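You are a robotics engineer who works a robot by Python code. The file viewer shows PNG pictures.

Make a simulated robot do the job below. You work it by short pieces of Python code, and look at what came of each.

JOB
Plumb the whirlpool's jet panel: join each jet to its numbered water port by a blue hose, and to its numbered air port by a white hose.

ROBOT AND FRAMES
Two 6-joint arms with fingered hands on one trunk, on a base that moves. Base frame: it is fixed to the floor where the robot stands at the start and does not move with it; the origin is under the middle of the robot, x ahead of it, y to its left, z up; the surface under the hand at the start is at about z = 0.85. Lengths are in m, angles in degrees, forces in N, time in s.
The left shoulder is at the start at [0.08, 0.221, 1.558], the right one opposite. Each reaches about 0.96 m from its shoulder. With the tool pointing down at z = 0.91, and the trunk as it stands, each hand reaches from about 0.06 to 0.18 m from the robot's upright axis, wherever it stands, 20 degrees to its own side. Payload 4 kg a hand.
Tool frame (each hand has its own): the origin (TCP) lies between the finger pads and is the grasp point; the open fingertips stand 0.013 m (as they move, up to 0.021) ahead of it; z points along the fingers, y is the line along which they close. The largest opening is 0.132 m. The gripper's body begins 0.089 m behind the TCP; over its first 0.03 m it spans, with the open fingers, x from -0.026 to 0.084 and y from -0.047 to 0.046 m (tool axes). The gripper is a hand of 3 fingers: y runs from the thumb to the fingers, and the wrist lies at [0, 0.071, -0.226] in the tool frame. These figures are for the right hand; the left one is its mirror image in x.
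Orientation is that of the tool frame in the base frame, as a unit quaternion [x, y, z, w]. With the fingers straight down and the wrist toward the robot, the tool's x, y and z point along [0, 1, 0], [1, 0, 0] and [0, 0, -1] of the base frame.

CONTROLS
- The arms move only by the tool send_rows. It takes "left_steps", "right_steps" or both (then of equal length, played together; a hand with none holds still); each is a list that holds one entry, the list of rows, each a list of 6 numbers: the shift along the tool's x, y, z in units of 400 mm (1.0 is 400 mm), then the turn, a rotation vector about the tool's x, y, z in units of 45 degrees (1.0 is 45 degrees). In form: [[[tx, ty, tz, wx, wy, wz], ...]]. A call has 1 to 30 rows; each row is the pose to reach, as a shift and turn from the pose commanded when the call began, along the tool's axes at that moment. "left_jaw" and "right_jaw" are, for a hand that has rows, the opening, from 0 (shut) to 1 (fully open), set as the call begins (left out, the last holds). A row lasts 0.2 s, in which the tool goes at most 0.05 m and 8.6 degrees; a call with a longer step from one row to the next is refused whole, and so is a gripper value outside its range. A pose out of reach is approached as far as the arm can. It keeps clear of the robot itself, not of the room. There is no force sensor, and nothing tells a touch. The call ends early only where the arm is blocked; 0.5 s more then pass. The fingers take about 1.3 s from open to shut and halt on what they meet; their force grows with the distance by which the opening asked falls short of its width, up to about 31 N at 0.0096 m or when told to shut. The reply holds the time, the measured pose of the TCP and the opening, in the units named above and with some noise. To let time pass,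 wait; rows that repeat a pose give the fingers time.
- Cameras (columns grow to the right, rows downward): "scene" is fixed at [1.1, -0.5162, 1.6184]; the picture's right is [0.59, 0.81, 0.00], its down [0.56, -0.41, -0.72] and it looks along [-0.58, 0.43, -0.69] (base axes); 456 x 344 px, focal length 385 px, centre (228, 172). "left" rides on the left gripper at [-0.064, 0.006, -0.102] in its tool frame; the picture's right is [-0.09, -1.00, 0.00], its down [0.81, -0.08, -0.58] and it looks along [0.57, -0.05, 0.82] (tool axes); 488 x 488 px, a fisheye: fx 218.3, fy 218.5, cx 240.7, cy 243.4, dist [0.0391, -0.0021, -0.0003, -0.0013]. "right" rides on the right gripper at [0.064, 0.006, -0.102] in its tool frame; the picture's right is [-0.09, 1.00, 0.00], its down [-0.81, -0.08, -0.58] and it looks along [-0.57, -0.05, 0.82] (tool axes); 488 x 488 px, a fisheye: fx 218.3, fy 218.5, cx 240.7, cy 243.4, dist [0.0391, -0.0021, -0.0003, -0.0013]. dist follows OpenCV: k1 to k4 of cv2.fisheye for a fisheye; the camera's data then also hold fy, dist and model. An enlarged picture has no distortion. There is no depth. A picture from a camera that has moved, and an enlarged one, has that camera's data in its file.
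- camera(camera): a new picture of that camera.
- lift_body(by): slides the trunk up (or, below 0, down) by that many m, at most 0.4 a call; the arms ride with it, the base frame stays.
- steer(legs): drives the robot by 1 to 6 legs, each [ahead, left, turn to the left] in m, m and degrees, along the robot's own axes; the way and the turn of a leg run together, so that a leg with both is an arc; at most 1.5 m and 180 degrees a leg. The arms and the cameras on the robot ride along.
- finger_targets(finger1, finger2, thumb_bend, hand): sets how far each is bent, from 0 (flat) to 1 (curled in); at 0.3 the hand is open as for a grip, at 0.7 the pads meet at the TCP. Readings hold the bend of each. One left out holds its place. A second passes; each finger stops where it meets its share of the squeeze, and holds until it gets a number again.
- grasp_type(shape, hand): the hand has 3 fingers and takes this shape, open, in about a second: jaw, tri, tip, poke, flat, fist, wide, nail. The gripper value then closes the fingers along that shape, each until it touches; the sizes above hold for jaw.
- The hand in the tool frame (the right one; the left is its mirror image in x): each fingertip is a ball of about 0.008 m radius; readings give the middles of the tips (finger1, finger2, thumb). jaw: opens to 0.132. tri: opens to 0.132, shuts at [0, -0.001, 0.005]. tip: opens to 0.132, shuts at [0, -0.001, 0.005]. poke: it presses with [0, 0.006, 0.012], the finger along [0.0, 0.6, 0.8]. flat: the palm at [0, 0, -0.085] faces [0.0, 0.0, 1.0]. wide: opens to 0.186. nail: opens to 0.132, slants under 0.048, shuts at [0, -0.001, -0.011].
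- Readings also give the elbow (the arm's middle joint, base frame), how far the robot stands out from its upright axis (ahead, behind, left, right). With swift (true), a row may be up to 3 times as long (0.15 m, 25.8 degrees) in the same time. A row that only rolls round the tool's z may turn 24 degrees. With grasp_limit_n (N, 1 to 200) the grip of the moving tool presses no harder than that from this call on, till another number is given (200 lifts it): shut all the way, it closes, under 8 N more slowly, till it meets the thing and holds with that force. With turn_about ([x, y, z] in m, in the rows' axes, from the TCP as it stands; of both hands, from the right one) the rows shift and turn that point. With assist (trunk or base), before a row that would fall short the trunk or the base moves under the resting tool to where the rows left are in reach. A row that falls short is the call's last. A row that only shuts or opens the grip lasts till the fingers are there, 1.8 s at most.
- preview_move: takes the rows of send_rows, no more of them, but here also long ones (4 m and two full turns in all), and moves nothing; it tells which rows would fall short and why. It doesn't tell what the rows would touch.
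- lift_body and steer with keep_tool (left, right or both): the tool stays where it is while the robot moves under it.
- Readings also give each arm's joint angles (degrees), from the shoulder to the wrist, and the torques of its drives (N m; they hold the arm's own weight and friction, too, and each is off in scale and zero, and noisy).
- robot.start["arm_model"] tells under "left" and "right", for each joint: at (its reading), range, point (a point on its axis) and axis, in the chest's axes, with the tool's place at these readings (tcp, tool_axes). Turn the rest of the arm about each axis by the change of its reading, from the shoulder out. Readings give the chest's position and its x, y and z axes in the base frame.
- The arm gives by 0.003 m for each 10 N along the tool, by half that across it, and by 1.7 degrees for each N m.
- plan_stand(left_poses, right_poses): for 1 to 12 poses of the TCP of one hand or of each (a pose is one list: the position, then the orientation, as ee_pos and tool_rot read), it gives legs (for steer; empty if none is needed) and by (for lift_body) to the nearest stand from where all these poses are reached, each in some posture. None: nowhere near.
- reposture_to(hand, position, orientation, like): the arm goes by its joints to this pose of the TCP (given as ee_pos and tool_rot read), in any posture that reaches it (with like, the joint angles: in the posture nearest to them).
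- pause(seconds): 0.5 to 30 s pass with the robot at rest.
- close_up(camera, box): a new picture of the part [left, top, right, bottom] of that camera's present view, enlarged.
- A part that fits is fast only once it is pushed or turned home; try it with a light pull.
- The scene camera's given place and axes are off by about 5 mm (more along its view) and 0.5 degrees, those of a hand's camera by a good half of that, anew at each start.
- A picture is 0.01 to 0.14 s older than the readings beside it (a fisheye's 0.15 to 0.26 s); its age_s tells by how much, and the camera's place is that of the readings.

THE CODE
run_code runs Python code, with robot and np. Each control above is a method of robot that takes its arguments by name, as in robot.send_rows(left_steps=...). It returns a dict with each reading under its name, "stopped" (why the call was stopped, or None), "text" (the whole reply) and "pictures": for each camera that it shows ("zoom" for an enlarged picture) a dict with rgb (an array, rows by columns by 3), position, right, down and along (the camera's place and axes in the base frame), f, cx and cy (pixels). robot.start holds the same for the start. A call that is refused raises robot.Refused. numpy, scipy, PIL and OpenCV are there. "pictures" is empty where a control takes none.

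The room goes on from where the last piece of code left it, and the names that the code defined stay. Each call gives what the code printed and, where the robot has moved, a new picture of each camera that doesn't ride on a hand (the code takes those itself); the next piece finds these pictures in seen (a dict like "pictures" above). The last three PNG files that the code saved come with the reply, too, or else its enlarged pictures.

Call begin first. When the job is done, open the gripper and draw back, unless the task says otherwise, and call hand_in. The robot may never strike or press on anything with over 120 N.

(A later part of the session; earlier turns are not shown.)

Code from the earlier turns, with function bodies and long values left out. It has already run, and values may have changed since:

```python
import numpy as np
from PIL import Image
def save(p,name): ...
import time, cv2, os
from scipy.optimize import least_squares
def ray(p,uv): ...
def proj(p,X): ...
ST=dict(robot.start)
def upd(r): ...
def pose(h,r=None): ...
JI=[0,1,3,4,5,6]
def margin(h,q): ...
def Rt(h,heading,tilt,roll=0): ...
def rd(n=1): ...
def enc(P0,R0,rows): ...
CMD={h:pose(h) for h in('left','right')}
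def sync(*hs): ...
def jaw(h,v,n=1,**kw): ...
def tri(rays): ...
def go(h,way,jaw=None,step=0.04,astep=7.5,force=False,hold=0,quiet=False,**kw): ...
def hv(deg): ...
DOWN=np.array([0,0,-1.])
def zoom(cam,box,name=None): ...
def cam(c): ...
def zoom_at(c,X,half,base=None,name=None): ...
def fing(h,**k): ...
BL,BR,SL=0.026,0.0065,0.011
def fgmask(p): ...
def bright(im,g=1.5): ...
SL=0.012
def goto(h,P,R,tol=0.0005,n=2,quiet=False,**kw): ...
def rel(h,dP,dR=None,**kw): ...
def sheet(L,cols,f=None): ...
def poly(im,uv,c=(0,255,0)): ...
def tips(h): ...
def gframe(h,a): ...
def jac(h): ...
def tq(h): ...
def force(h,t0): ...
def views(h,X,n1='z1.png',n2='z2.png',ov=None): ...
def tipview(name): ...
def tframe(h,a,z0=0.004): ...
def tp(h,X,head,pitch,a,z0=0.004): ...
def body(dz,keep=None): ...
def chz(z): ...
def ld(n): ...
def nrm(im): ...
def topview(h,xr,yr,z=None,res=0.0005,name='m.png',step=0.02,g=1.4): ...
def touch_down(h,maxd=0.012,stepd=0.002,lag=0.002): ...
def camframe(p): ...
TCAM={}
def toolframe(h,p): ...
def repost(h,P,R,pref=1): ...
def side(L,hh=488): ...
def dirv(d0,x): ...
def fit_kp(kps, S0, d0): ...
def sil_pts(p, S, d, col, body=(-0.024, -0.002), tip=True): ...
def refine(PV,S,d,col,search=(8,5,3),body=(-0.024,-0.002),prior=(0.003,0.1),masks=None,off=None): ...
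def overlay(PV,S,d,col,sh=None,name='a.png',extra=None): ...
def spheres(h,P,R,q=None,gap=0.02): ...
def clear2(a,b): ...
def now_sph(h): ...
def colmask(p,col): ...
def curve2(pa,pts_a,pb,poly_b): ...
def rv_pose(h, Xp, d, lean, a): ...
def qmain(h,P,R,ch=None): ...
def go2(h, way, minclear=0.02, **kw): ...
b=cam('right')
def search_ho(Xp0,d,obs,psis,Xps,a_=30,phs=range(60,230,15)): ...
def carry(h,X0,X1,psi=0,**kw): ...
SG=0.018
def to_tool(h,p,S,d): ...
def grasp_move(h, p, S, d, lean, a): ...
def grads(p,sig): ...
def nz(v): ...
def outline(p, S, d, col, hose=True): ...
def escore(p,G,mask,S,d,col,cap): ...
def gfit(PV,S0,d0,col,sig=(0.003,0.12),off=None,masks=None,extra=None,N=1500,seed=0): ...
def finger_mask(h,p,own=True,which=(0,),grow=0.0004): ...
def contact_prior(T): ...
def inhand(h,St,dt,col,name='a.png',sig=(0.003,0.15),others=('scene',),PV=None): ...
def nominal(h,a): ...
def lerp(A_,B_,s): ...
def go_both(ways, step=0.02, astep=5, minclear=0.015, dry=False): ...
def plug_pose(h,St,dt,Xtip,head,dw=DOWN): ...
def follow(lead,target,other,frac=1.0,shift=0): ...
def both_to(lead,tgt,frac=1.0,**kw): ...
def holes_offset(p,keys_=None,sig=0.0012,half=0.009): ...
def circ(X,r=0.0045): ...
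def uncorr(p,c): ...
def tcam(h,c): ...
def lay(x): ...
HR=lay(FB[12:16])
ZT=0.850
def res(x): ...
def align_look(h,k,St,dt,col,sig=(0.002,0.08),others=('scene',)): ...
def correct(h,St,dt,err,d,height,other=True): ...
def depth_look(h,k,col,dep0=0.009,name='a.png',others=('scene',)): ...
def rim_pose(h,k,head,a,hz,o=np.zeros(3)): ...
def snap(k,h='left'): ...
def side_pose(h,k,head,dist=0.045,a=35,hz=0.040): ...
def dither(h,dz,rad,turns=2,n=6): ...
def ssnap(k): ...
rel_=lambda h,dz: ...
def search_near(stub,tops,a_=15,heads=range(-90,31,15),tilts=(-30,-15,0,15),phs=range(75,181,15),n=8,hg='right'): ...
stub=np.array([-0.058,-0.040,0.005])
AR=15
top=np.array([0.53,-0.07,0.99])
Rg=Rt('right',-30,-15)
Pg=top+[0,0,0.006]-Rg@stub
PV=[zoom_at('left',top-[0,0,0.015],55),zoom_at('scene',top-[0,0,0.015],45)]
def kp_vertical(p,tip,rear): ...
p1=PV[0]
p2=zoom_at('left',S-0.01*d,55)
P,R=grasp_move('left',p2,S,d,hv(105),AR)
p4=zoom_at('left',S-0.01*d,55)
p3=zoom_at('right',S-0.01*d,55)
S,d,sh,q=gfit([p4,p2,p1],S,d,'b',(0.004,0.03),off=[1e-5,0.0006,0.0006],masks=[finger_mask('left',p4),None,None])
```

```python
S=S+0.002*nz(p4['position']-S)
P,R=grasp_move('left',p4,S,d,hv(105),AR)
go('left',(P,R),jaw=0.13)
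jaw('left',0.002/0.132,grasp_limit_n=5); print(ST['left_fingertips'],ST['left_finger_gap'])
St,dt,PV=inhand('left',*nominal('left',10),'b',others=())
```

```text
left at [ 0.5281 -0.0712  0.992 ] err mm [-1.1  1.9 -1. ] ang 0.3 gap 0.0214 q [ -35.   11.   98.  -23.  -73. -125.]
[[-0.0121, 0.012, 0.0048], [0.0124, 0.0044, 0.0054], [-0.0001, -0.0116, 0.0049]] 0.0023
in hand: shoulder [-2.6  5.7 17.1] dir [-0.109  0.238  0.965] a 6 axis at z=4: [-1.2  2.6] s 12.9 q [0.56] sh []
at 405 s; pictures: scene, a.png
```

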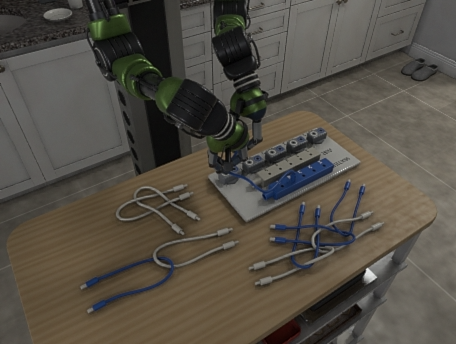

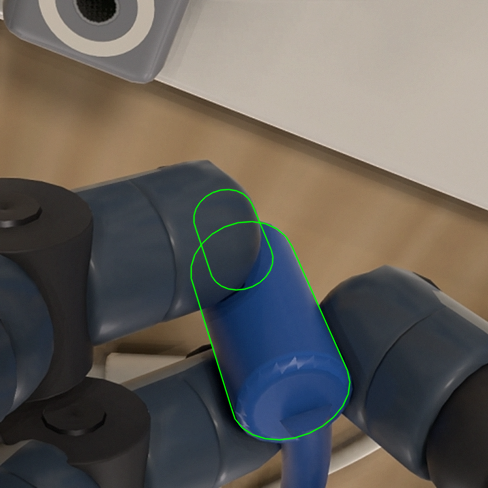

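```python
def release_G(h='right',away=None):
    jaw(h,0.13,n=4)
    P,R=CMD[h]; o=pose('left' if h=='right' else 'right')[0]; aw=nz((P-o)*[1,1,0]) if away is None else away
    go2(h,[(P-0.025*R[:,2]+0.005*aw,R),(P-0.06*R[:,2]+0.04*aw,R)],step=0.012,minclear=0.0)
release_G()
def lookat(h,C,T,upv=(0,0,1)):
    t,Rc=TCAM[h]; a_=nz(np.asarray(T,float)-C); r_=nz(np.cross(a_,upv)); Cc=np.array([r_,np.cross(a_,r_),a_]).T
    R=Cc@Rc.T; return np.asarray(C)-R@t,R
def find_view(h,T,dists=(0.2,0.24),azs=range(-180,180,15),els=(20,30,40),aims=(0,20,35),n=6,minz=0.0):
    o='left' if h=='right' else 'right'; so=now_sph(o); out=[]
    for D in dists:
      for az in azs:
        for el in els:
          C=np.asarray(T)+D*(hv(az)*np.cos(np.radians(el))+np.array([0,0,np.sin(np.radians(el))]))
          for aim in aims:
           for yw in (-35,0,35):
            e2=np.radians(el+aim); P,R=lookat(h,C,C-hv(az+yw)*np.cos(e2)-np.array([0,0,np.sin(e2)])); q=qmain(h,P,R)
            if q is None or margin(h,q)<8 or (q[6]*ST[h+'_joint angles'][6]<0 and abs(q[6])>60): continue
            sp=spheres(h,P,R,q,0.13); c=clear2(sp,so); zc=(sp[0][:,2]-sp[1]).min()
            if c>0.03 and zc>0.91+minz: out.append((el+0.2*aim+0.1*abs(yw)+100*D,D,az,el,aim,yw,round(c,3),round(zc,3),np.round(q[JI]).astype(int).tolist(),(P,R)))
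    return sorted(out,key=lambda o:o[0])
V=find_view('right',HR['J4w']+[0,0,0.03],els=(20,30,40))
seen_=set()
for v in V:
    if v[2] not in seen_: print(v[1:-1]); seen_.add(v[2])
St,dt,PV=inhand('left',St,dt,'b')
```

```text
right at [ 0.5905 -0.1752  1.0433] err mm [-0.7  1.5 -0.5] ang 0.4 gap 0.0187 q [   5.   25.   86.   43. -100.  132.]
(0.2, -180, 30, 20, 0, np.float64(0.094), np.float64(0.916), [-36, -31, 99, 143, -9, -49])
(0.2, -165, 30, 20, 0, np.float64(0.091), np.float64(0.916), [-2, -31, 99, 88, -52, -11])
(0.2, -150, 30, 20, 0, np.float64(0.085), np.float64(0.916), [18, -23, 94, 76, -85, -12])
(0.2, -135, 30, 20, 0, np.float64(0.079), np.float64(0.916), [24, -12, 86, 70, -105, -15])
(0.2, -120, 30, 20, -35, np.float64(0.07), np.float64(0.916), [26, -13, 87, 75, -88, -10])
(0.2, -105, 30, 20, -35, np.float64(0.065), np.float64(0.916), [26, 0, 74, 71, -102, -14])
(0.2, 165, 30, 20, 35, np.float64(0.053), np.float64(0.916), [-29, -26, 97, 95, -31, -9])
(0.24, 150, 30, 35, 35, np.float64(0.049), np.float64(0.917), [-57, -25, 106, -21, -17, 130])
in hand: shoulder [-4.1  3.2 17. ] dir [-0.236 -0.024  0.971] a 14 axis at z=4: [-1.1  3.5] s 12.7 q [0.57 0.17] sh [array([ 0.3,  0.2, -0.1])]
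at 410 s; pictures: scene, a.png
```

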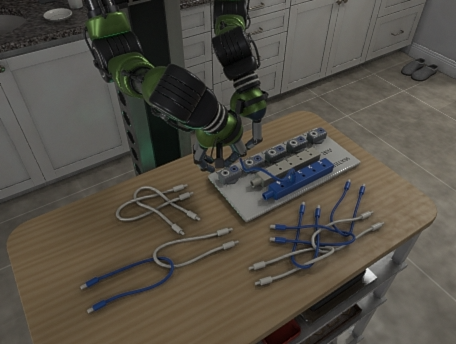

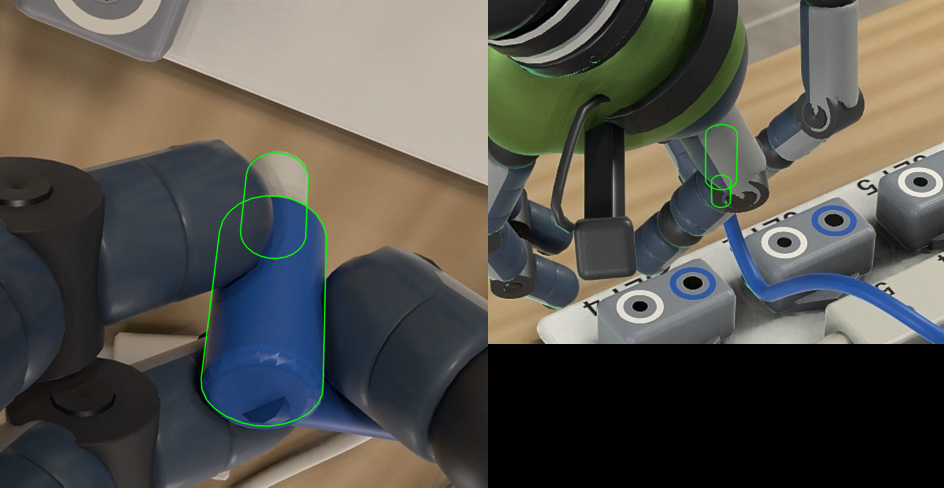

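```python
def viewpose(k,az=-80,dist=0.125,z=0.95,tilt=-40):
    return np.r_[(HR[k]+dist*hv(az))[:2],z],Rt('right',az,tilt)
vp=viewpose('J4w'); print(qmain('right',*vp))
go2('right',[(CMD['right'][0]+[-0.03,-0.04,0.0],CMD['right'][1]),vp],jaw=0.7)
go2('left',plug_pose('left',St,dt,HR['J4w']+[0,0,0.018],100),step=0.015)
St,dt,err,d=align_look('left','J4w',St,dt,'b',sig=(0.002,0.1),others=('scene','right'))
```

```text
[ 17.098    5.5029   0.      89.0451  49.9834 -72.5547 161.8963]
right at [ 0.5208 -0.1902  0.9506] err mm [-1.6 -0.7  0.6] ang 0.4 gap 0.0927 q [ 17.   5.  90.  50. -73. 162.]
left at [ 0.5018 -0.0645  0.9416] err mm [-2.4  1.2  0.6] ang 0.1 gap 0.0031 q [ -35.    6.   95.  -20.  -66. -128.]
in hand: shoulder [-4.2  3.  17. ] dir [-0.247 -0.043  0.968] a 14 axis at z=4: [-1.1  3.6] s 12.7 q [0.56 0.36 0.39] sh [array([ 0.4,  0. , -0.3]), array([-1.2,  0.1,  0.9])]
offset [0.4 0.4 0.9] ['J2w', 'J2a', 'J4w'] own hole [0.4 0.3 0.9]
tip - hole mm [-1.2  1.6 18.3] tilt [1.1 0.8]
at 414 s; pictures: scene, a.png
```

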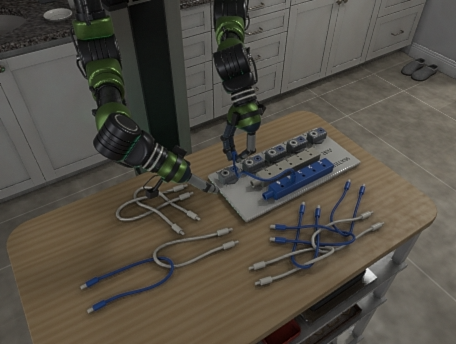

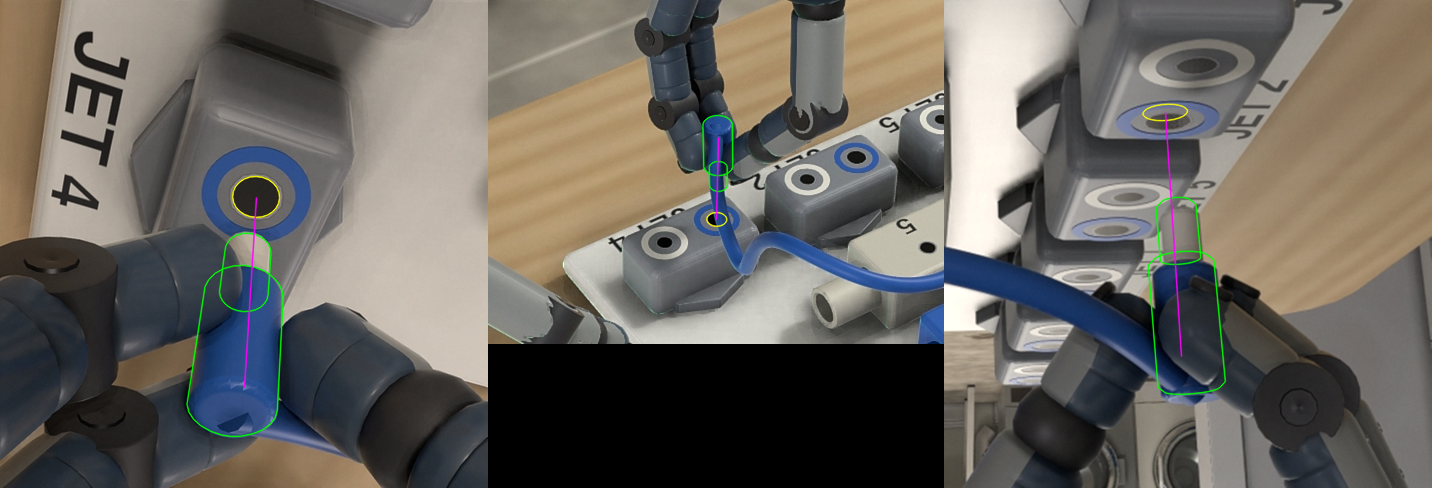

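```python
def push(h,dz,n=1,lat=(0,0)):
    P0,R0=CMD[h]; rows=[(P0+np.array([lat[0],lat[1],-dz])*(i+1)/n,R0) for i in range(n)]
    r=upd(robot.send_rows(**{h+'_steps':[enc(P0,R0,rows)]}))
    if r['stopped']: print('STOPPED',r['stopped']); sync(h); raise RuntimeError('stopped')
    CMD[h]=rows[-1]
def stage1(h,height,depth=0.009):
    z0=pose(h)[0][2]; t0=tq(h); push(h,height-0.001,2); log=[]; c=-0.001
    while c<depth-1e-4:
        push(h,0.0025); c+=0.0025; log.append((round(c*1000,1),round((z0-pose(h)[0][2]-height)*1000,1),round(float(force(h,t0)[2]),1)))
    print('stage1 (cmd, meas, F)',[tuple(map(float,l)) for l in log]); return log
correct('left',St,dt,err,d,0.004,other=False)
St,dt,err,d=align_look('left','J4w',St,dt,'b',others=('right',))
if np.hypot(*err[:2])<0.0018:
    correct('left',St,dt,err,d,0.003,other=False)
    stage1('left',0.003)
    Image.fromarray(side([bright(zoom_at(c,HR['J4w']+[0,0,0.012],48 if c!='scene' else 25)['rgb']) for c in('left','right','scene')])).save('b.png')
```

```text
in hand: shoulder [-4.4  3.1 16.8] dir [-0.237 -0.048  0.97 ] a 14 axis at z=4: [-1.4  3.6] s 12.5 q [0.57 0.46] sh [array([-2.8, -0. ,  1.2])]
offset [2.2 0.3 0.1] ['J2a'] own hole None
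tip - hole mm [ 0.1 -0.2  4.6] tilt [ 0.7 -0.6]
stage1 (cmd, meas, F) [(1.5, 1.5, 1.7), (4.0, 2.2, 3.5), (6.5, 4.0, 4.2), (9.0, 6.9, 4.5)]
at 419 s; pictures: scene, a.png, b.png
```

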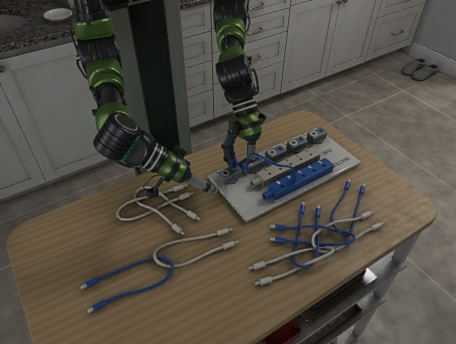

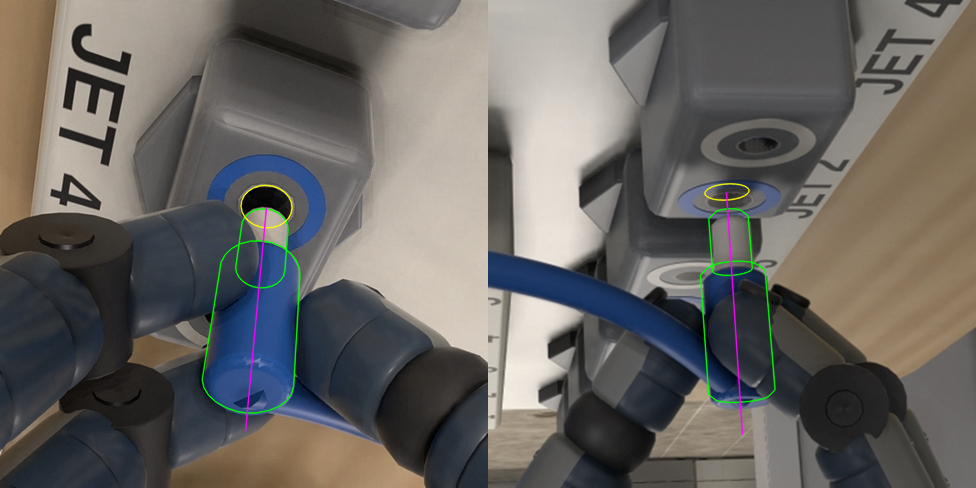

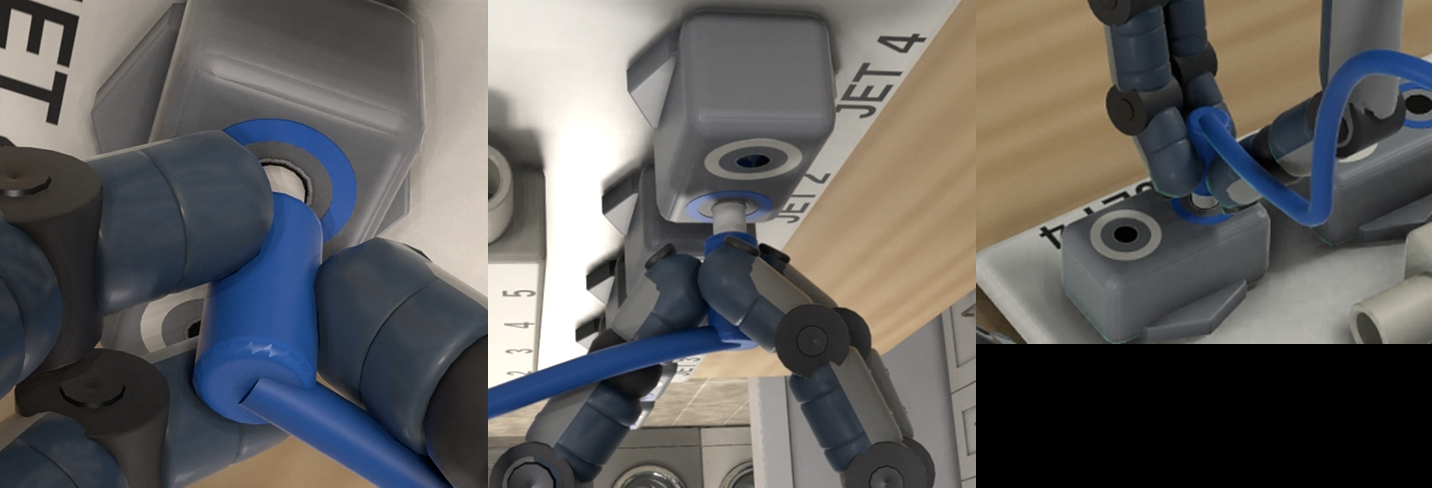

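```python
def stage2(h,k,AX,head,snapper=None,fmax=34):
    push(h,-0.002); jaw(h,0.016/0.132)
    P,R=CMD[h]; go(h,(P+[0,0,0.012],R),quiet=True,step=0.008)
    P,R=rim_pose(h,k,head,0,0.006+BL+0.0105,AX-HR[k]); go(h,(P,R),quiet=True,step=0.008,astep=4)
    fing(h,finger1=0.705,finger2=0.705,thumb_bend=0.72); print('tips y',np.array(ST[h+'_fingertips'])[:,1])
    L=[snapper()] if snapper else []
    z0=pose(h)[0][2]; t0=tq(h); log=[]; c=0; hz=0.0425; push(h,0.006,2); c=0.006
    while True:
        push(h,0.0025); c+=0.0025
        F=float(force(h,t0)[2]); hz=0.0425-(z0-pose(h)[0][2]); log.append((round(c*1000,1),round(hz*1000,1),round(F,1)))
        if hz<0.0315 and F>17 or F>fmax or c>0.031 or hz<0.027: break
    print('stage2 (cmd, tips above face, F)',[tuple(map(float,l)) for l in log])
    if snapper: L.append(snapper())
    push(h,-(c-0.002),4); fing(h,finger1=0.60,finger2=0.60,thumb_bend=0.60)
    return L
P0,R0=CMD['left']; AX=P0+R0@(St+SL*dt)+[0,0,0.009]; print(AX-HR['J4w'])
sn=lambda k='J4w':side([bright(zoom_at(c,HR[k]+[0,0,0.016],44 if c!='scene' else 25)['rgb']) for c in('right','scene')])
L=stage2('left','J4w',AX,100,sn)
Image.fromarray(sheet(L+[sn()],2,0.8)).save('a.png')
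```

```text
[ 0.0015 -0.001  -0.0007]
tips y [ 0.0087  0.0105 -0.0089]
stage2 (cmd, tips above face, F) [(8.5, 37.4, 13.7), (11.0, 36.8, 15.8), (13.5, 36.0, 17.1), (16.0, 31.7, 13.9), (18.5, 30.9, 17.2)]
at 433 s; pictures: scene, a.png
```

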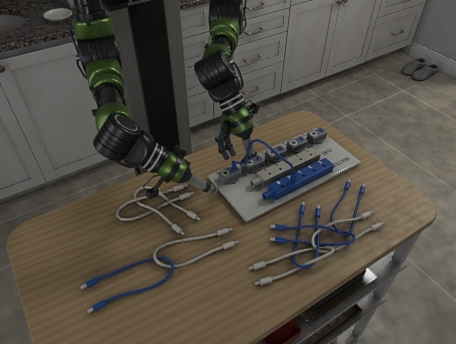

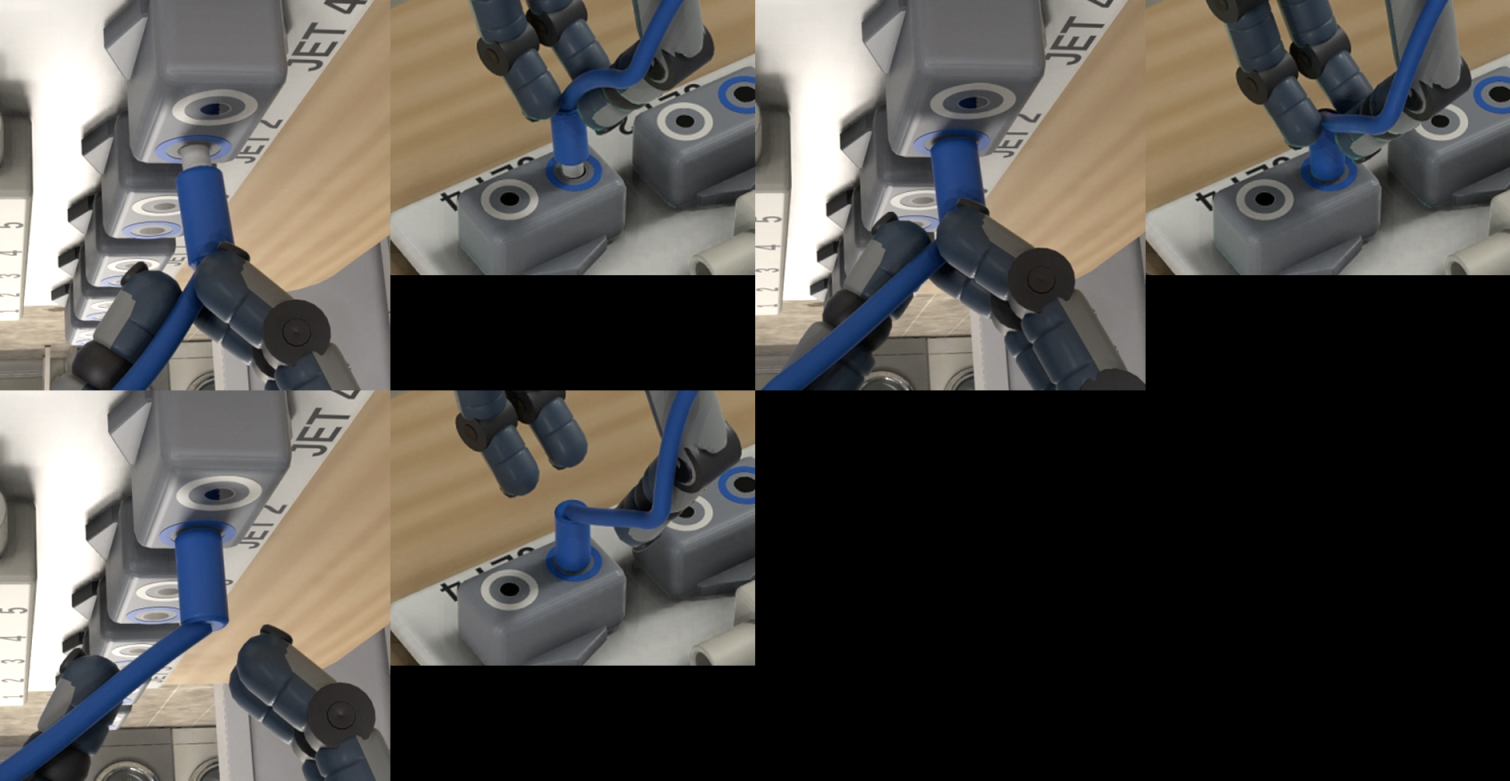

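```python
def withdraw(h='left',head=100):
    P,R=CMD[h]; go2(h,[(P+0.04*hv(head)+[0,0,0.008],R),(P+0.09*hv(head)+[0,0,0.06],R)],step=0.02,minclear=0.0)
withdraw()
go2('left',tp('left',[0.56,0.20,1.08],110,90,25))
go2('right',[(CMD['right'][0]+[0,-0.03,0.08],CMD['right'][1]),([0.56,-0.26,1.03],Rt('right',0,35))],jaw=1.0)
a=zoom('scene',[195,110,345,223],'z1.png')
p=topview('right',(0.36,0.72),(-0.56,-0.12),res=0.0005)
save(cam('left'),'left.png')
```

```text
left at [0.4879 0.0236 0.9994] err mm [-3.5  1.5  2.1] ang 0.2 gap 0.0355 q [ -32.    4.  108.  -26.  -81. -141.]
left at [0.5599 0.2028 1.0838] err mm [0.5 1.2 0.2] ang 0.2 gap 0.0355 q [   7.    5.  118.   10.  -78. -156.]
right at [ 0.558  -0.2593  1.0306] err mm [-2.   0.7  0.6] ang 0.4 gap 0.1317 q [ 18.  -1. 112.  48. -91.  69.]
at 442 s; pictures: scene, z1.png, m.png, left.png
```

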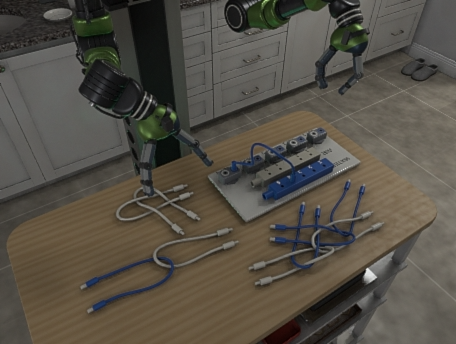

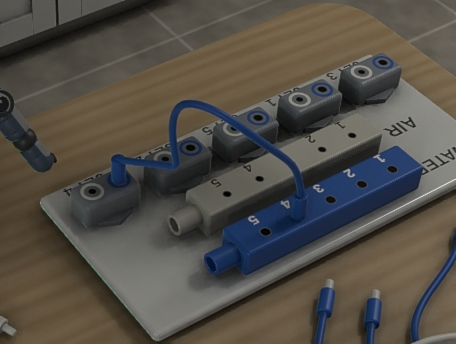

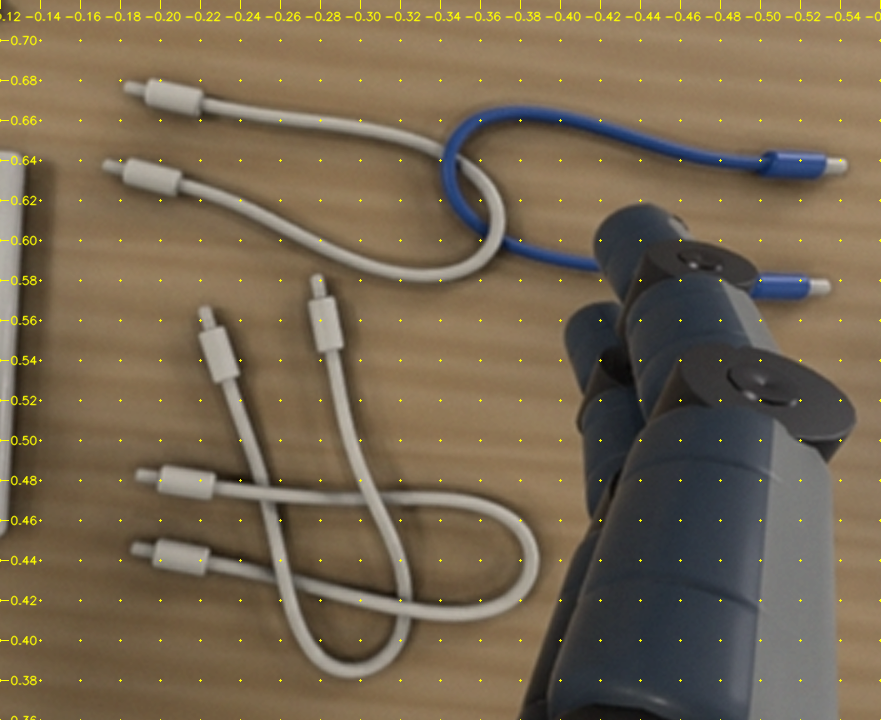

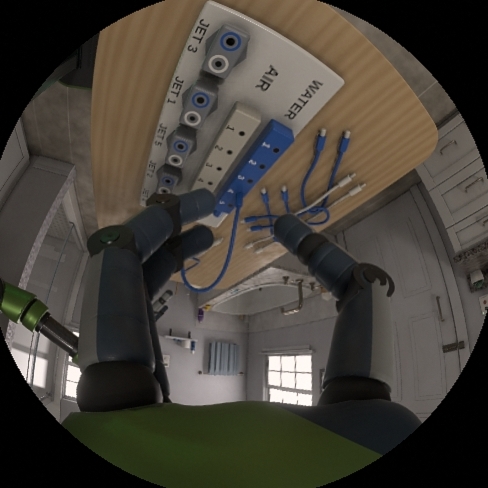

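```python
go2('right',([0.53,-0.22,1.08],Rt('right',40,60))); rd()
a=zoom('scene',[195,110,345,223]); b=zoom_at('right',[0.57,-0.02,0.97],110)
def ticks(im):
    im=im.copy()
    for u in range(0,im.shape[1],50): cv2.line(im,(u,0),(u,5),(255,255,0),1); cv2.putText(im,str(u),(u-10,15),0,0.3,(255,255,0),1)
    for v in range(50,im.shape[0],50): cv2.line(im,(0,v),(5,v),(255,255,0),1); cv2.putText(im,str(v),(6,v+3),0,0.3,(255,255,0),1)
    return im
Image.fromarray(side([ticks(bright(b['rgb'],1.3)),ticks(bright(a['rgb']))])).save('a.png')
```

```text
check right rows 7 bad 6 margin 0 maxstep 6 q [  27.    2.  105.   73. -115.   29.]
Traceback (most recent call last):
  File "code91", line 2, in <module>
    go2('right',([0.53,-0.22,1.08],Rt('right',40,60))); rd()
    ~~~^^^^^^^^^^^^^^^^^^^^^^^^^^^^^^^^^^^^^^^^^^^^^^^
  File "code59", line 9, in go2
    return go(h,way,**kw)
  File "code15", line 8, in go
    check(h,rows); raise RuntimeError('path not feasible')
                   ^^^^^^^^^^^^^^^^^^^^^^^^^^^^^^^^^^^^^^^
RuntimeError: path not feasible
at 442 s; pictures: none, as the robot has not moved
```

```python
go2('right',([0.50,-0.17,1.05],Rt('right',25,65))); rd()
a=zoom('scene',[195,110,345,223]); b=zoom_at('right',[0.57,-0.02,0.97],110)
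def ticks(im):
    im=im.copy()
    for u in range(0,im.shape[1],50): cv2.line(im,(u,0),(u,5),(255,255,0),1); cv2.putText(im,str(u),(u-10,15),0,0.3,(255,255,0),1)
    for v in range(50,im.shape[0],50): cv2.line(im,(0,v),(5,v),(255,255,0),1); cv2.putText(im,str(v),(6,v+3),0,0.3,(255,255,0),1)
    return im
Image.fromarray(side([ticks(bright(b['rgb'],1.3)),ticks(bright(a['rgb'])),cam('right')['rgb']])).save('a.png')
```

```text
right at [ 0.4972 -0.1711  1.0489] err mm [-2.8 -1.1 -1.1] ang 0.3 gap 0.1317 q [ 21. -16. 114.  71. -92.  25.]
at 445 s; pictures: scene, a.png
```

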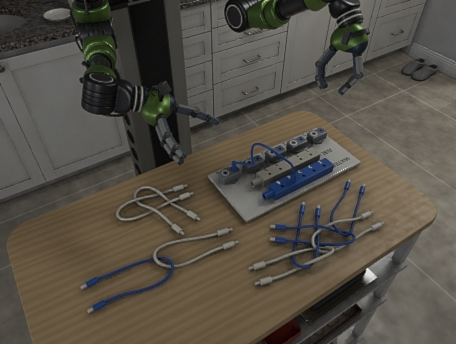

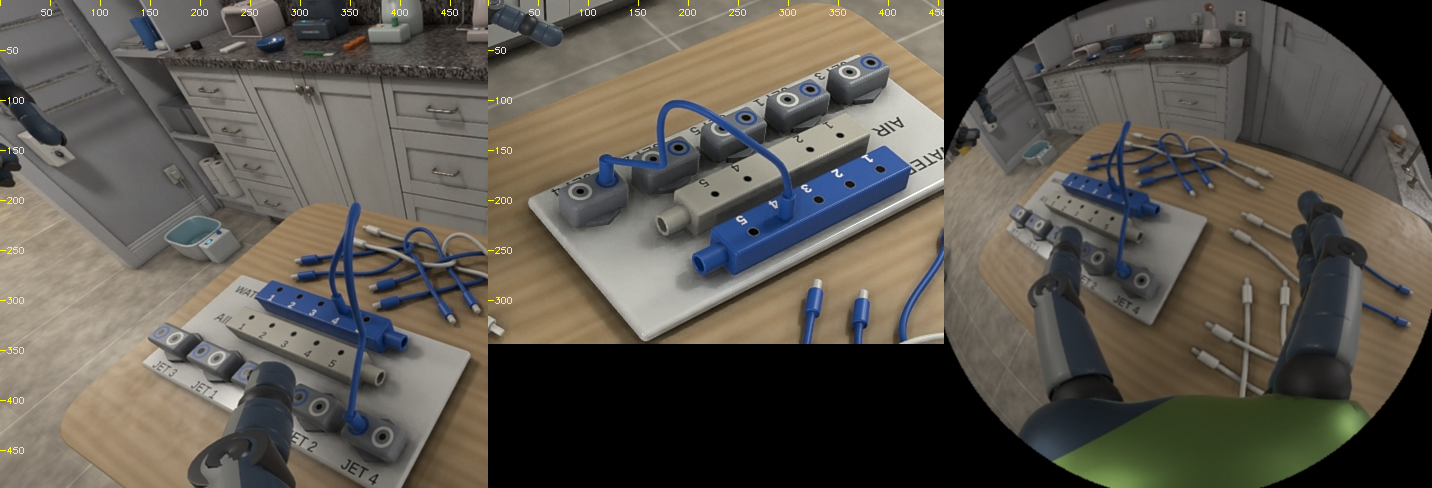

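```python
ARCH={}
ARCH['W4']=curve2(a,[(117,158),(145,162),(172,165),(175,125),(190,104),(225,120),(262,143),(295,172),(300,195)],b,[(356,415),(360,375),(362,335),(353,280),(350,230),(357,205),(347,235),(335,270),(337,298)])
print(ARCH['W4'])
def fit_hose(p,X0,head0,col,z=None,rng=0.008,L=0.014):
    z=ZT+0.0035 if z is None else z
    w=fgmask(p); wood=np.percentile(w,70); M=np.clip((0.68*wood-w)/(0.2*wood),-1,1).astype(np.float32)
    best_=None; s=np.linspace(-L,L,15)
    for dh in np.arange(-25,26,2.5):
        t=hv(head0+dh); n=hv(head0+dh+90); o=np.arange(-rng,rng,0.00025)
        def samp(offs):
            G=np.array([X0[0],X0[1],z])+(o[:,None,None]+np.array(offs)[None,:,None])[...,None]*n+s[None,None,:,None]*t
            uv=proj(p,G.reshape(len(o),-1,3)).astype(np.float32); return cv2.remap(M,uv[...,0],uv[...,1],cv2.INTER_LINEAR).mean(1)
        sc=samp([-0.0025,-0.0015,0,0.0015,0.0025])-0.6*samp([-0.005,-0.004,0.004,0.005]); j=sc.argmax()
        if best_ is None or sc[j]>best_[0]: best_=(sc[j],np.array([X0[0],X0[1],z])+o[j]*n,head0+dh)
    return best_[1],best_[2],best_[0]
def look_hose(h,X0,head0,col,z=None,name='fit.png'):
    rd(); zz=ZT+0.0035 if z is None else z
    p=zoom_at(h,[X0[0],X0[1],zz],70); X,hd,sc=fit_hose(p,X0,head0,col,zz)
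    im=bright(p['rgb'],1.3); poly(im,proj(p,np.array([X+a_*0.014*hv(hd)+b_*0.003*hv(hd+90) for a_,b_ in((1,1),(1,-1),(-1,-1),(-1,1))])))
    Image.fromarray(im).save(name); print('hose',X,'heading',hd,'score %.2f'%sc); return X,hd
upd(robot.grasp_type(shape='jaw',hand='right'))
X=np.array([0.658,-0.287,ZT+0.010])
for hd in(-95,-85,-80): print(hd,qmain('right',*tp('right',X,hd,0,90)),qmain('right',*tp('right',X+[0,0,0.1],hd,0,90)))
go2('right',[([0.56,-0.27,1.05],Rt('right',-30,35)),tp('right',X+[0,0,0.07],-80,0,80)],jaw=0.45)
X,hd=look_hose('right',X,-96,'w')
```

```text
[[ 0.5079 -0.074   0.9289]
 [ 0.536  -0.0655  0.9409]
 [ 0.56   -0.0561  0.9504]
 [ 0.5706 -0.0643  1.0065]
 [ 0.5863 -0.0643  1.0386]
 [ 0.6102 -0.049   1.0315]
 [ 0.6272 -0.0236  1.0072]
 [ 0.6301  0.0161  0.9565]
 [ 0.6278  0.0295  0.9204]]
-95 [  6.7878  22.4554   0.      60.2366   1.6801 -42.8312 177.393 ] [  6.7852  20.9604   0.      79.2669   1.313  -60.3608 177.9766]
-85 [  8.1521  22.774    0.      59.7472  12.1342 -44.0293 161.0573] [  8.1489  21.224    0.      78.8725   9.5865 -61.2987 165.2088]
-80 [  8.812   23.1146   0.      59.2216  16.9504 -45.2626 153.2589] [  8.8086  21.5047   0.      78.451   13.528  -62.279  158.9822]
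right at [ 0.6584 -0.287   0.9357] err mm [ 0.5 -0.7  1.8] ang 0.4 gap 0.0591 q [  4.  19.  78.   2. -56. 161.]
hose [ 0.6558 -0.2868  0.8535] heading -96.0 score 1.60
at 450 s; pictures: scene, fit.png
```

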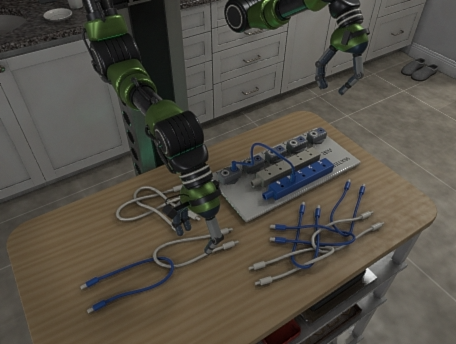

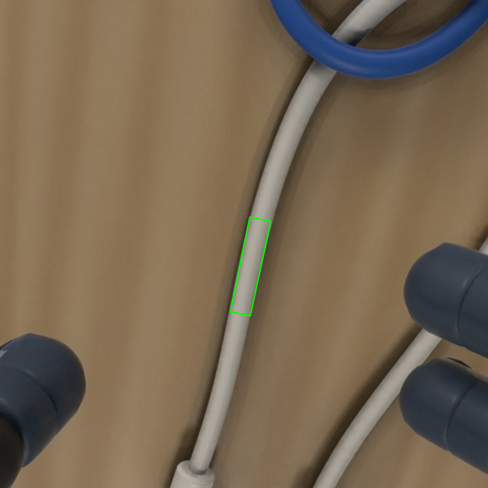

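```python
def pick_hose(h,X,hd,force_=200,lift=0.03,ztouch=None):
    X=np.array([X[0],X[1],ZT+0.010]); P,R=tp(h,X,hd,0,90)
    go2(h,(P+[0,0,0.03],R),jaw=0.018/0.132,quiet=True)
    goto(h,P+[0,0,0.005],R,step=0.015,quiet=True)
    touch_down(h); rel(h,[0,0,0.0015])
    jaw(h,0.0,n=9,grasp_limit_n=force_); print('closed',np.array(ST[h+'_fingertips'])[:,1])
    rel(h,[0,0,lift],step=0.008); print('lifted',np.array(ST[h+'_fingertips'])[:,1])
pick_hose('right',X,-86,force_=14)
i1,_,_=views('right',pose('right')[0])
rel('right',[0.01,0,0.08],step=0.015)
s1=zoom('scene',[70,180,270,331])
Image.fromarray(side([i1,bright(s1['rgb'])])).save('a.png'); save(cam('right'),'right.png')
```

```text
touch after 3 steps, lag 0.0026 tips z [0.8601 0.86   0.8611]
closed [ 0.0057  0.006  -0.0097]
lifted [ 0.0047  0.006  -0.0097]
at 462 s; pictures: scene, a.png, right.png
```

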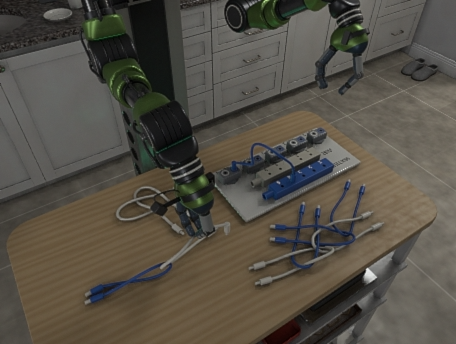

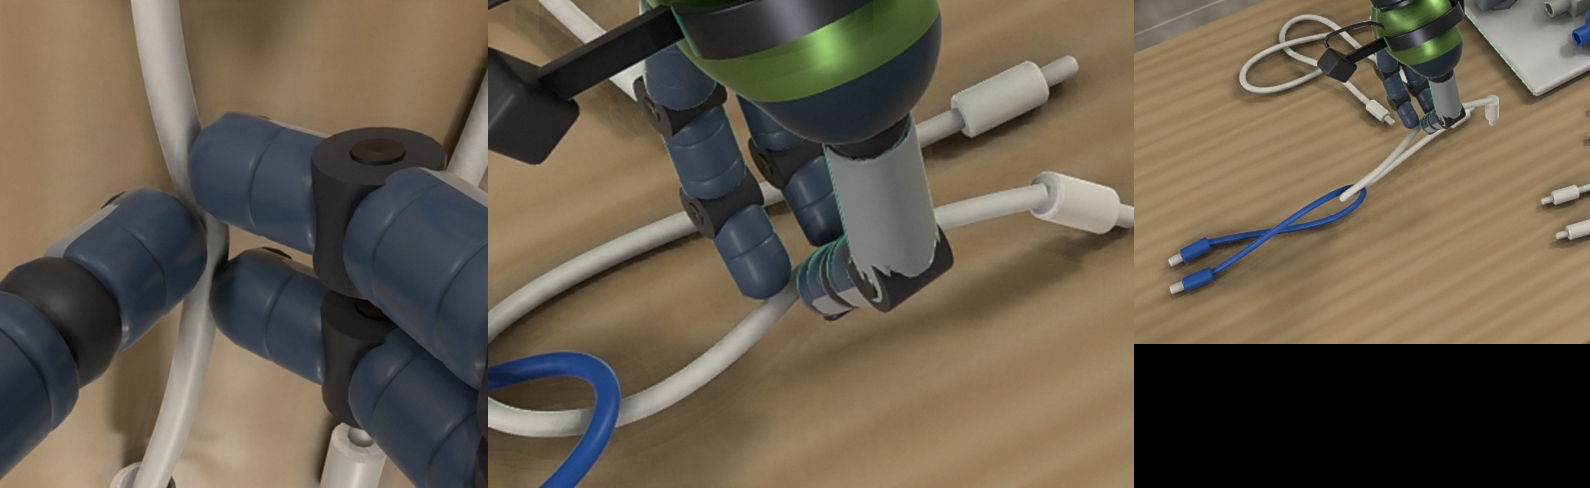

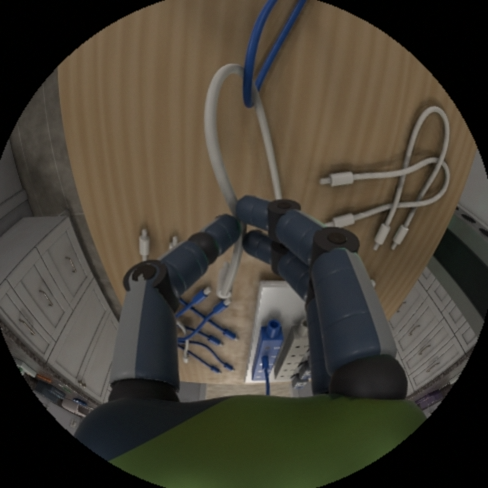

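```python
L=[]
for zz,y in ((1.04,-0.30),(1.11,-0.32),(1.18,-0.33)):
    go('right',tp('right',[0.67,y,zz],-80,0,90),step=0.015,quiet=True)
    L.append(bright(zoom('scene',[50,100,330,311])['rgb']))
print(np.array(ST['right_fingertips'])[:,1])
Image.fromarray(sheet(L,3)).save('a.png'); save(cam('right'),'right.png')
```

```text
[ 0.0047  0.006  -0.0097]
at 469 s; pictures: scene, a.png, right.png
```

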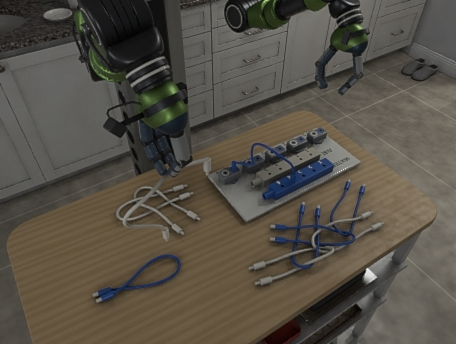

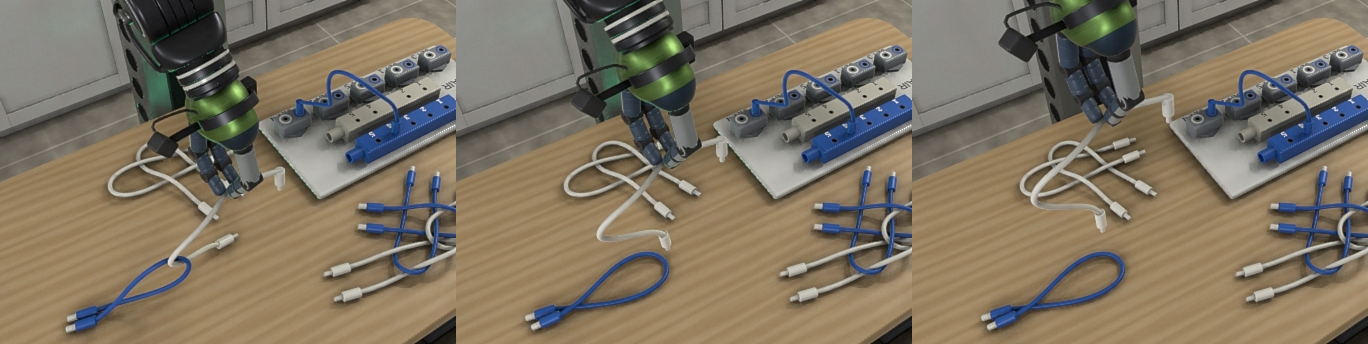

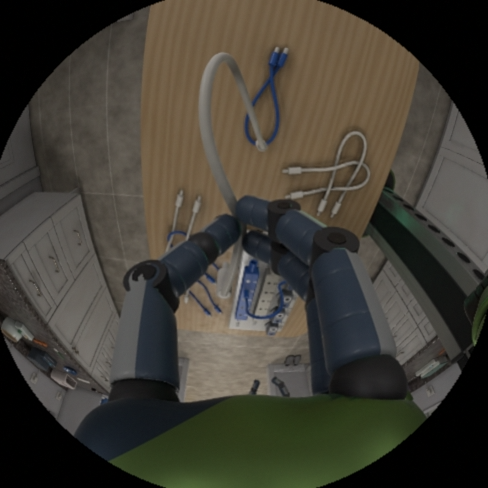

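```python
go2('left',tp('left',[0.60,0.27,1.03],100,90,30),jaw=0.3)
go2('right',[([0.62,-0.28,1.27],Rt('right',-10,45)),([0.57,0.05,1.27],Rt('right',30,55)),([0.56,0.08,1.15],Rt('right',35,55))],step=0.025,astep=6); upd(robot.pause(seconds=2))
Pg=pose('right')[0]; Xg=Pg+[0.045,-0.01,-0.12]
PV=[zoom_at('left',Xg+[0,0,0.04],100),zoom_at('scene',Xg+[0,0,0.04],60)]
Image.fromarray(side([ticks(bright(p['rgb'],1.3)) for p in PV])).save('a.png')
```

```text
check left rows 3 bad 2 margin 0 maxstep 8 q [  19.   13.   97.   30.  -72. -172.]
Traceback (most recent call last):
  File "code96", line 2, in <module>
    go2('left',tp('left',[0.60,0.27,1.03],100,90,30),jaw=0.3)
    ~~~^^^^^^^^^^^^^^^^^^^^^^^^^^^^^^^^^^^^^^^^^^^^^^^^^^^^^^
  File "code59", line 9, in go2
    return go(h,way,**kw)
  File "code15", line 8, in go
    check(h,rows); raise RuntimeError('path not feasible')
                   ^^^^^^^^^^^^^^^^^^^^^^^^^^^^^^^^^^^^^^^
RuntimeError: path not feasible
at 469 s; pictures: none, as the robot has not moved
```

```python
go2('left',tp('left',[0.60,0.27,1.03],118,90,30),jaw=0.3)
go2('right',[([0.62,-0.28,1.27],Rt('right',-10,45)),([0.57,0.05,1.27],Rt('right',30,55)),([0.56,0.08,1.15],Rt('right',35,55))],step=0.025,astep=6); upd(robot.pause(seconds=2))
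Pg=pose('right')[0]; Xg=Pg+[0.045,-0.01,-0.12]
PV=[zoom_at('left',Xg+[0,0,0.04],100),zoom_at('scene',Xg+[0,0,0.04],60)]
Image.fromarray(side([ticks(bright(p['rgb'],1.3)) for p in PV])).save('a.png')
```

```text
left at [0.5991 0.2741 1.0333] err mm [ 0.   2.3 -0.2] ang 0.1 gap 0.0402 q [  17.    8.  105.   16.  -66. -158.]
right at [0.5589 0.0809 1.1502] err mm [-1.1  0.9  0.2] ang 0.2 gap 0.0 q [-20.   6. 115.  52. -82.  66.]
at 481 s; pictures: scene, a.png
```

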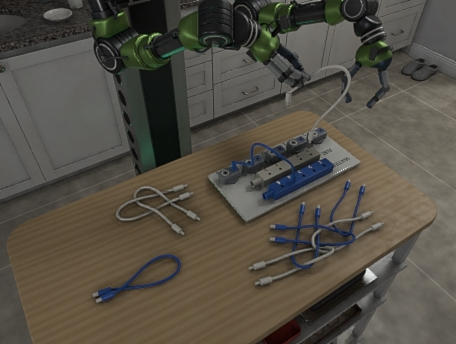

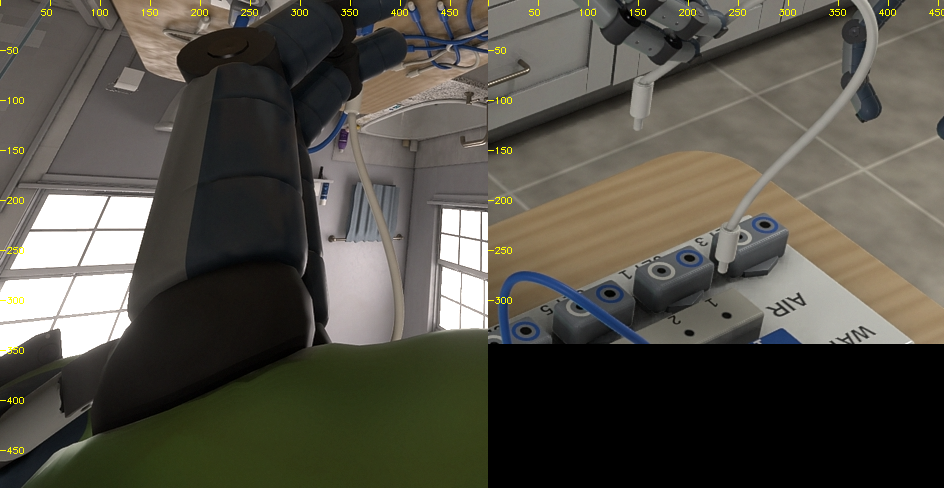

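```python
X,e=tri([ray(PV[0],(353,103)),ray(PV[1],(239,243))]); print(X,e)
go2('left',tp('left',[0.60,0.24,1.00],110,90,35)); rd()
PV=[zoom_at('left',X,50),zoom_at('scene',X,30),zoom_at('right',X,41)]
Image.fromarray(side([ticks(bright(p['rgb'],1.3)) for p in PV])).save('a.png')
```

```text
[0.6149 0.0827 1.0147] [0.9, 0.9]
left at [0.5993 0.2443 1.0023] err mm [ 0.1  2.1 -1. ] ang 0.3 gap 0.0402 q [  17.    7.   98.   27.  -61. -167.]
at 482 s; pictures: scene, a.png
```

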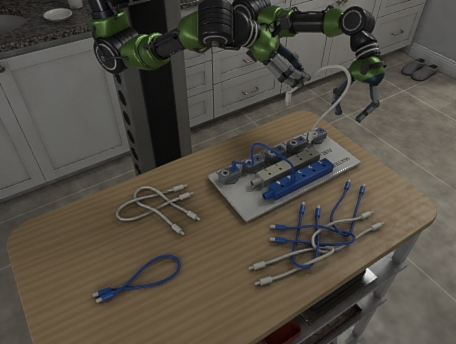

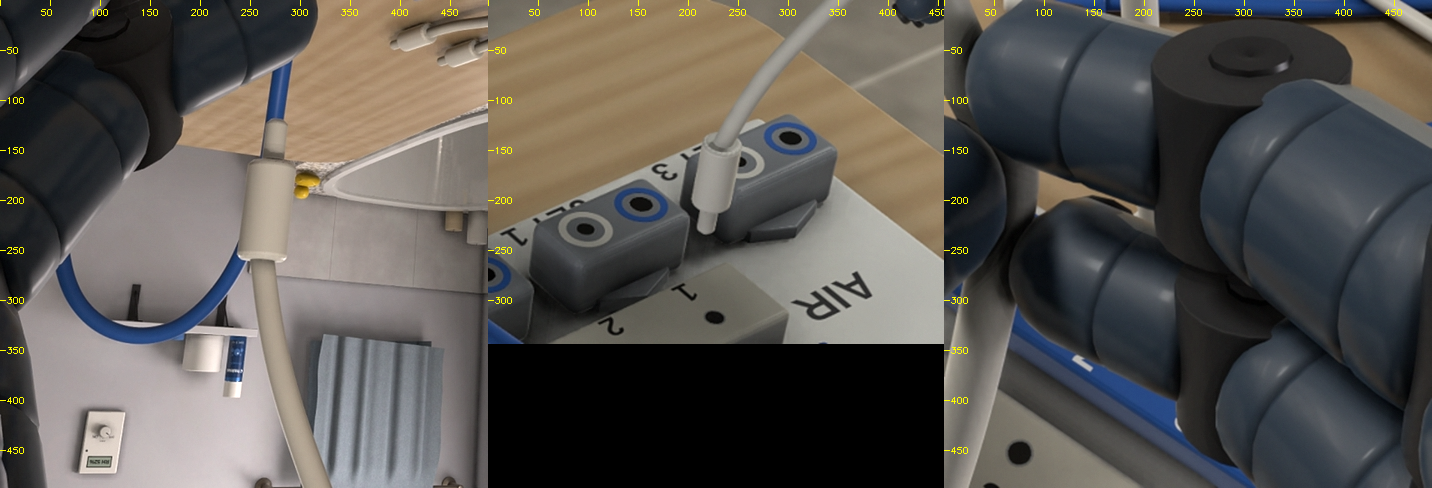

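```python
PV=PV[:2]
S,d,e=fit_kp([(PV[0],SL,(276,123)),(PV[0],-BL,(263,256)),(PV[1],-BL,(235,146)),(PV[1],SL,(218,229))],X,DOWN); print(S,d,np.round(e))
S,d,sh,q=gfit(PV,S,d,'w',(0.002,0.06)); print(S,d,sh,q)
overlay(PV,S,d,'w',sh,'b.png')
a=zoom('scene',[270,50,390,160]); b=cam('left')
Image.fromarray(side([ticks(b['rgb']),ticks(bright(a['rgb'])),ticks(cam('right')['rgb'])])).save('a.png')
```

```text
[0.6143 0.086  0.9989] [-0.034   0.0376 -0.9987] [-1. -3. -1.  4.  1.  0.  1.  2. -0. -0.]
[0.6143 0.0862 0.9988] [-0.0094 -0.0027 -1.    ] [array([ 0., -0.,  0.]), array([-0.0009, -0.0001,  0.0007])] [0.44 0.59]
at 482 s; pictures: b.png, a.png
```

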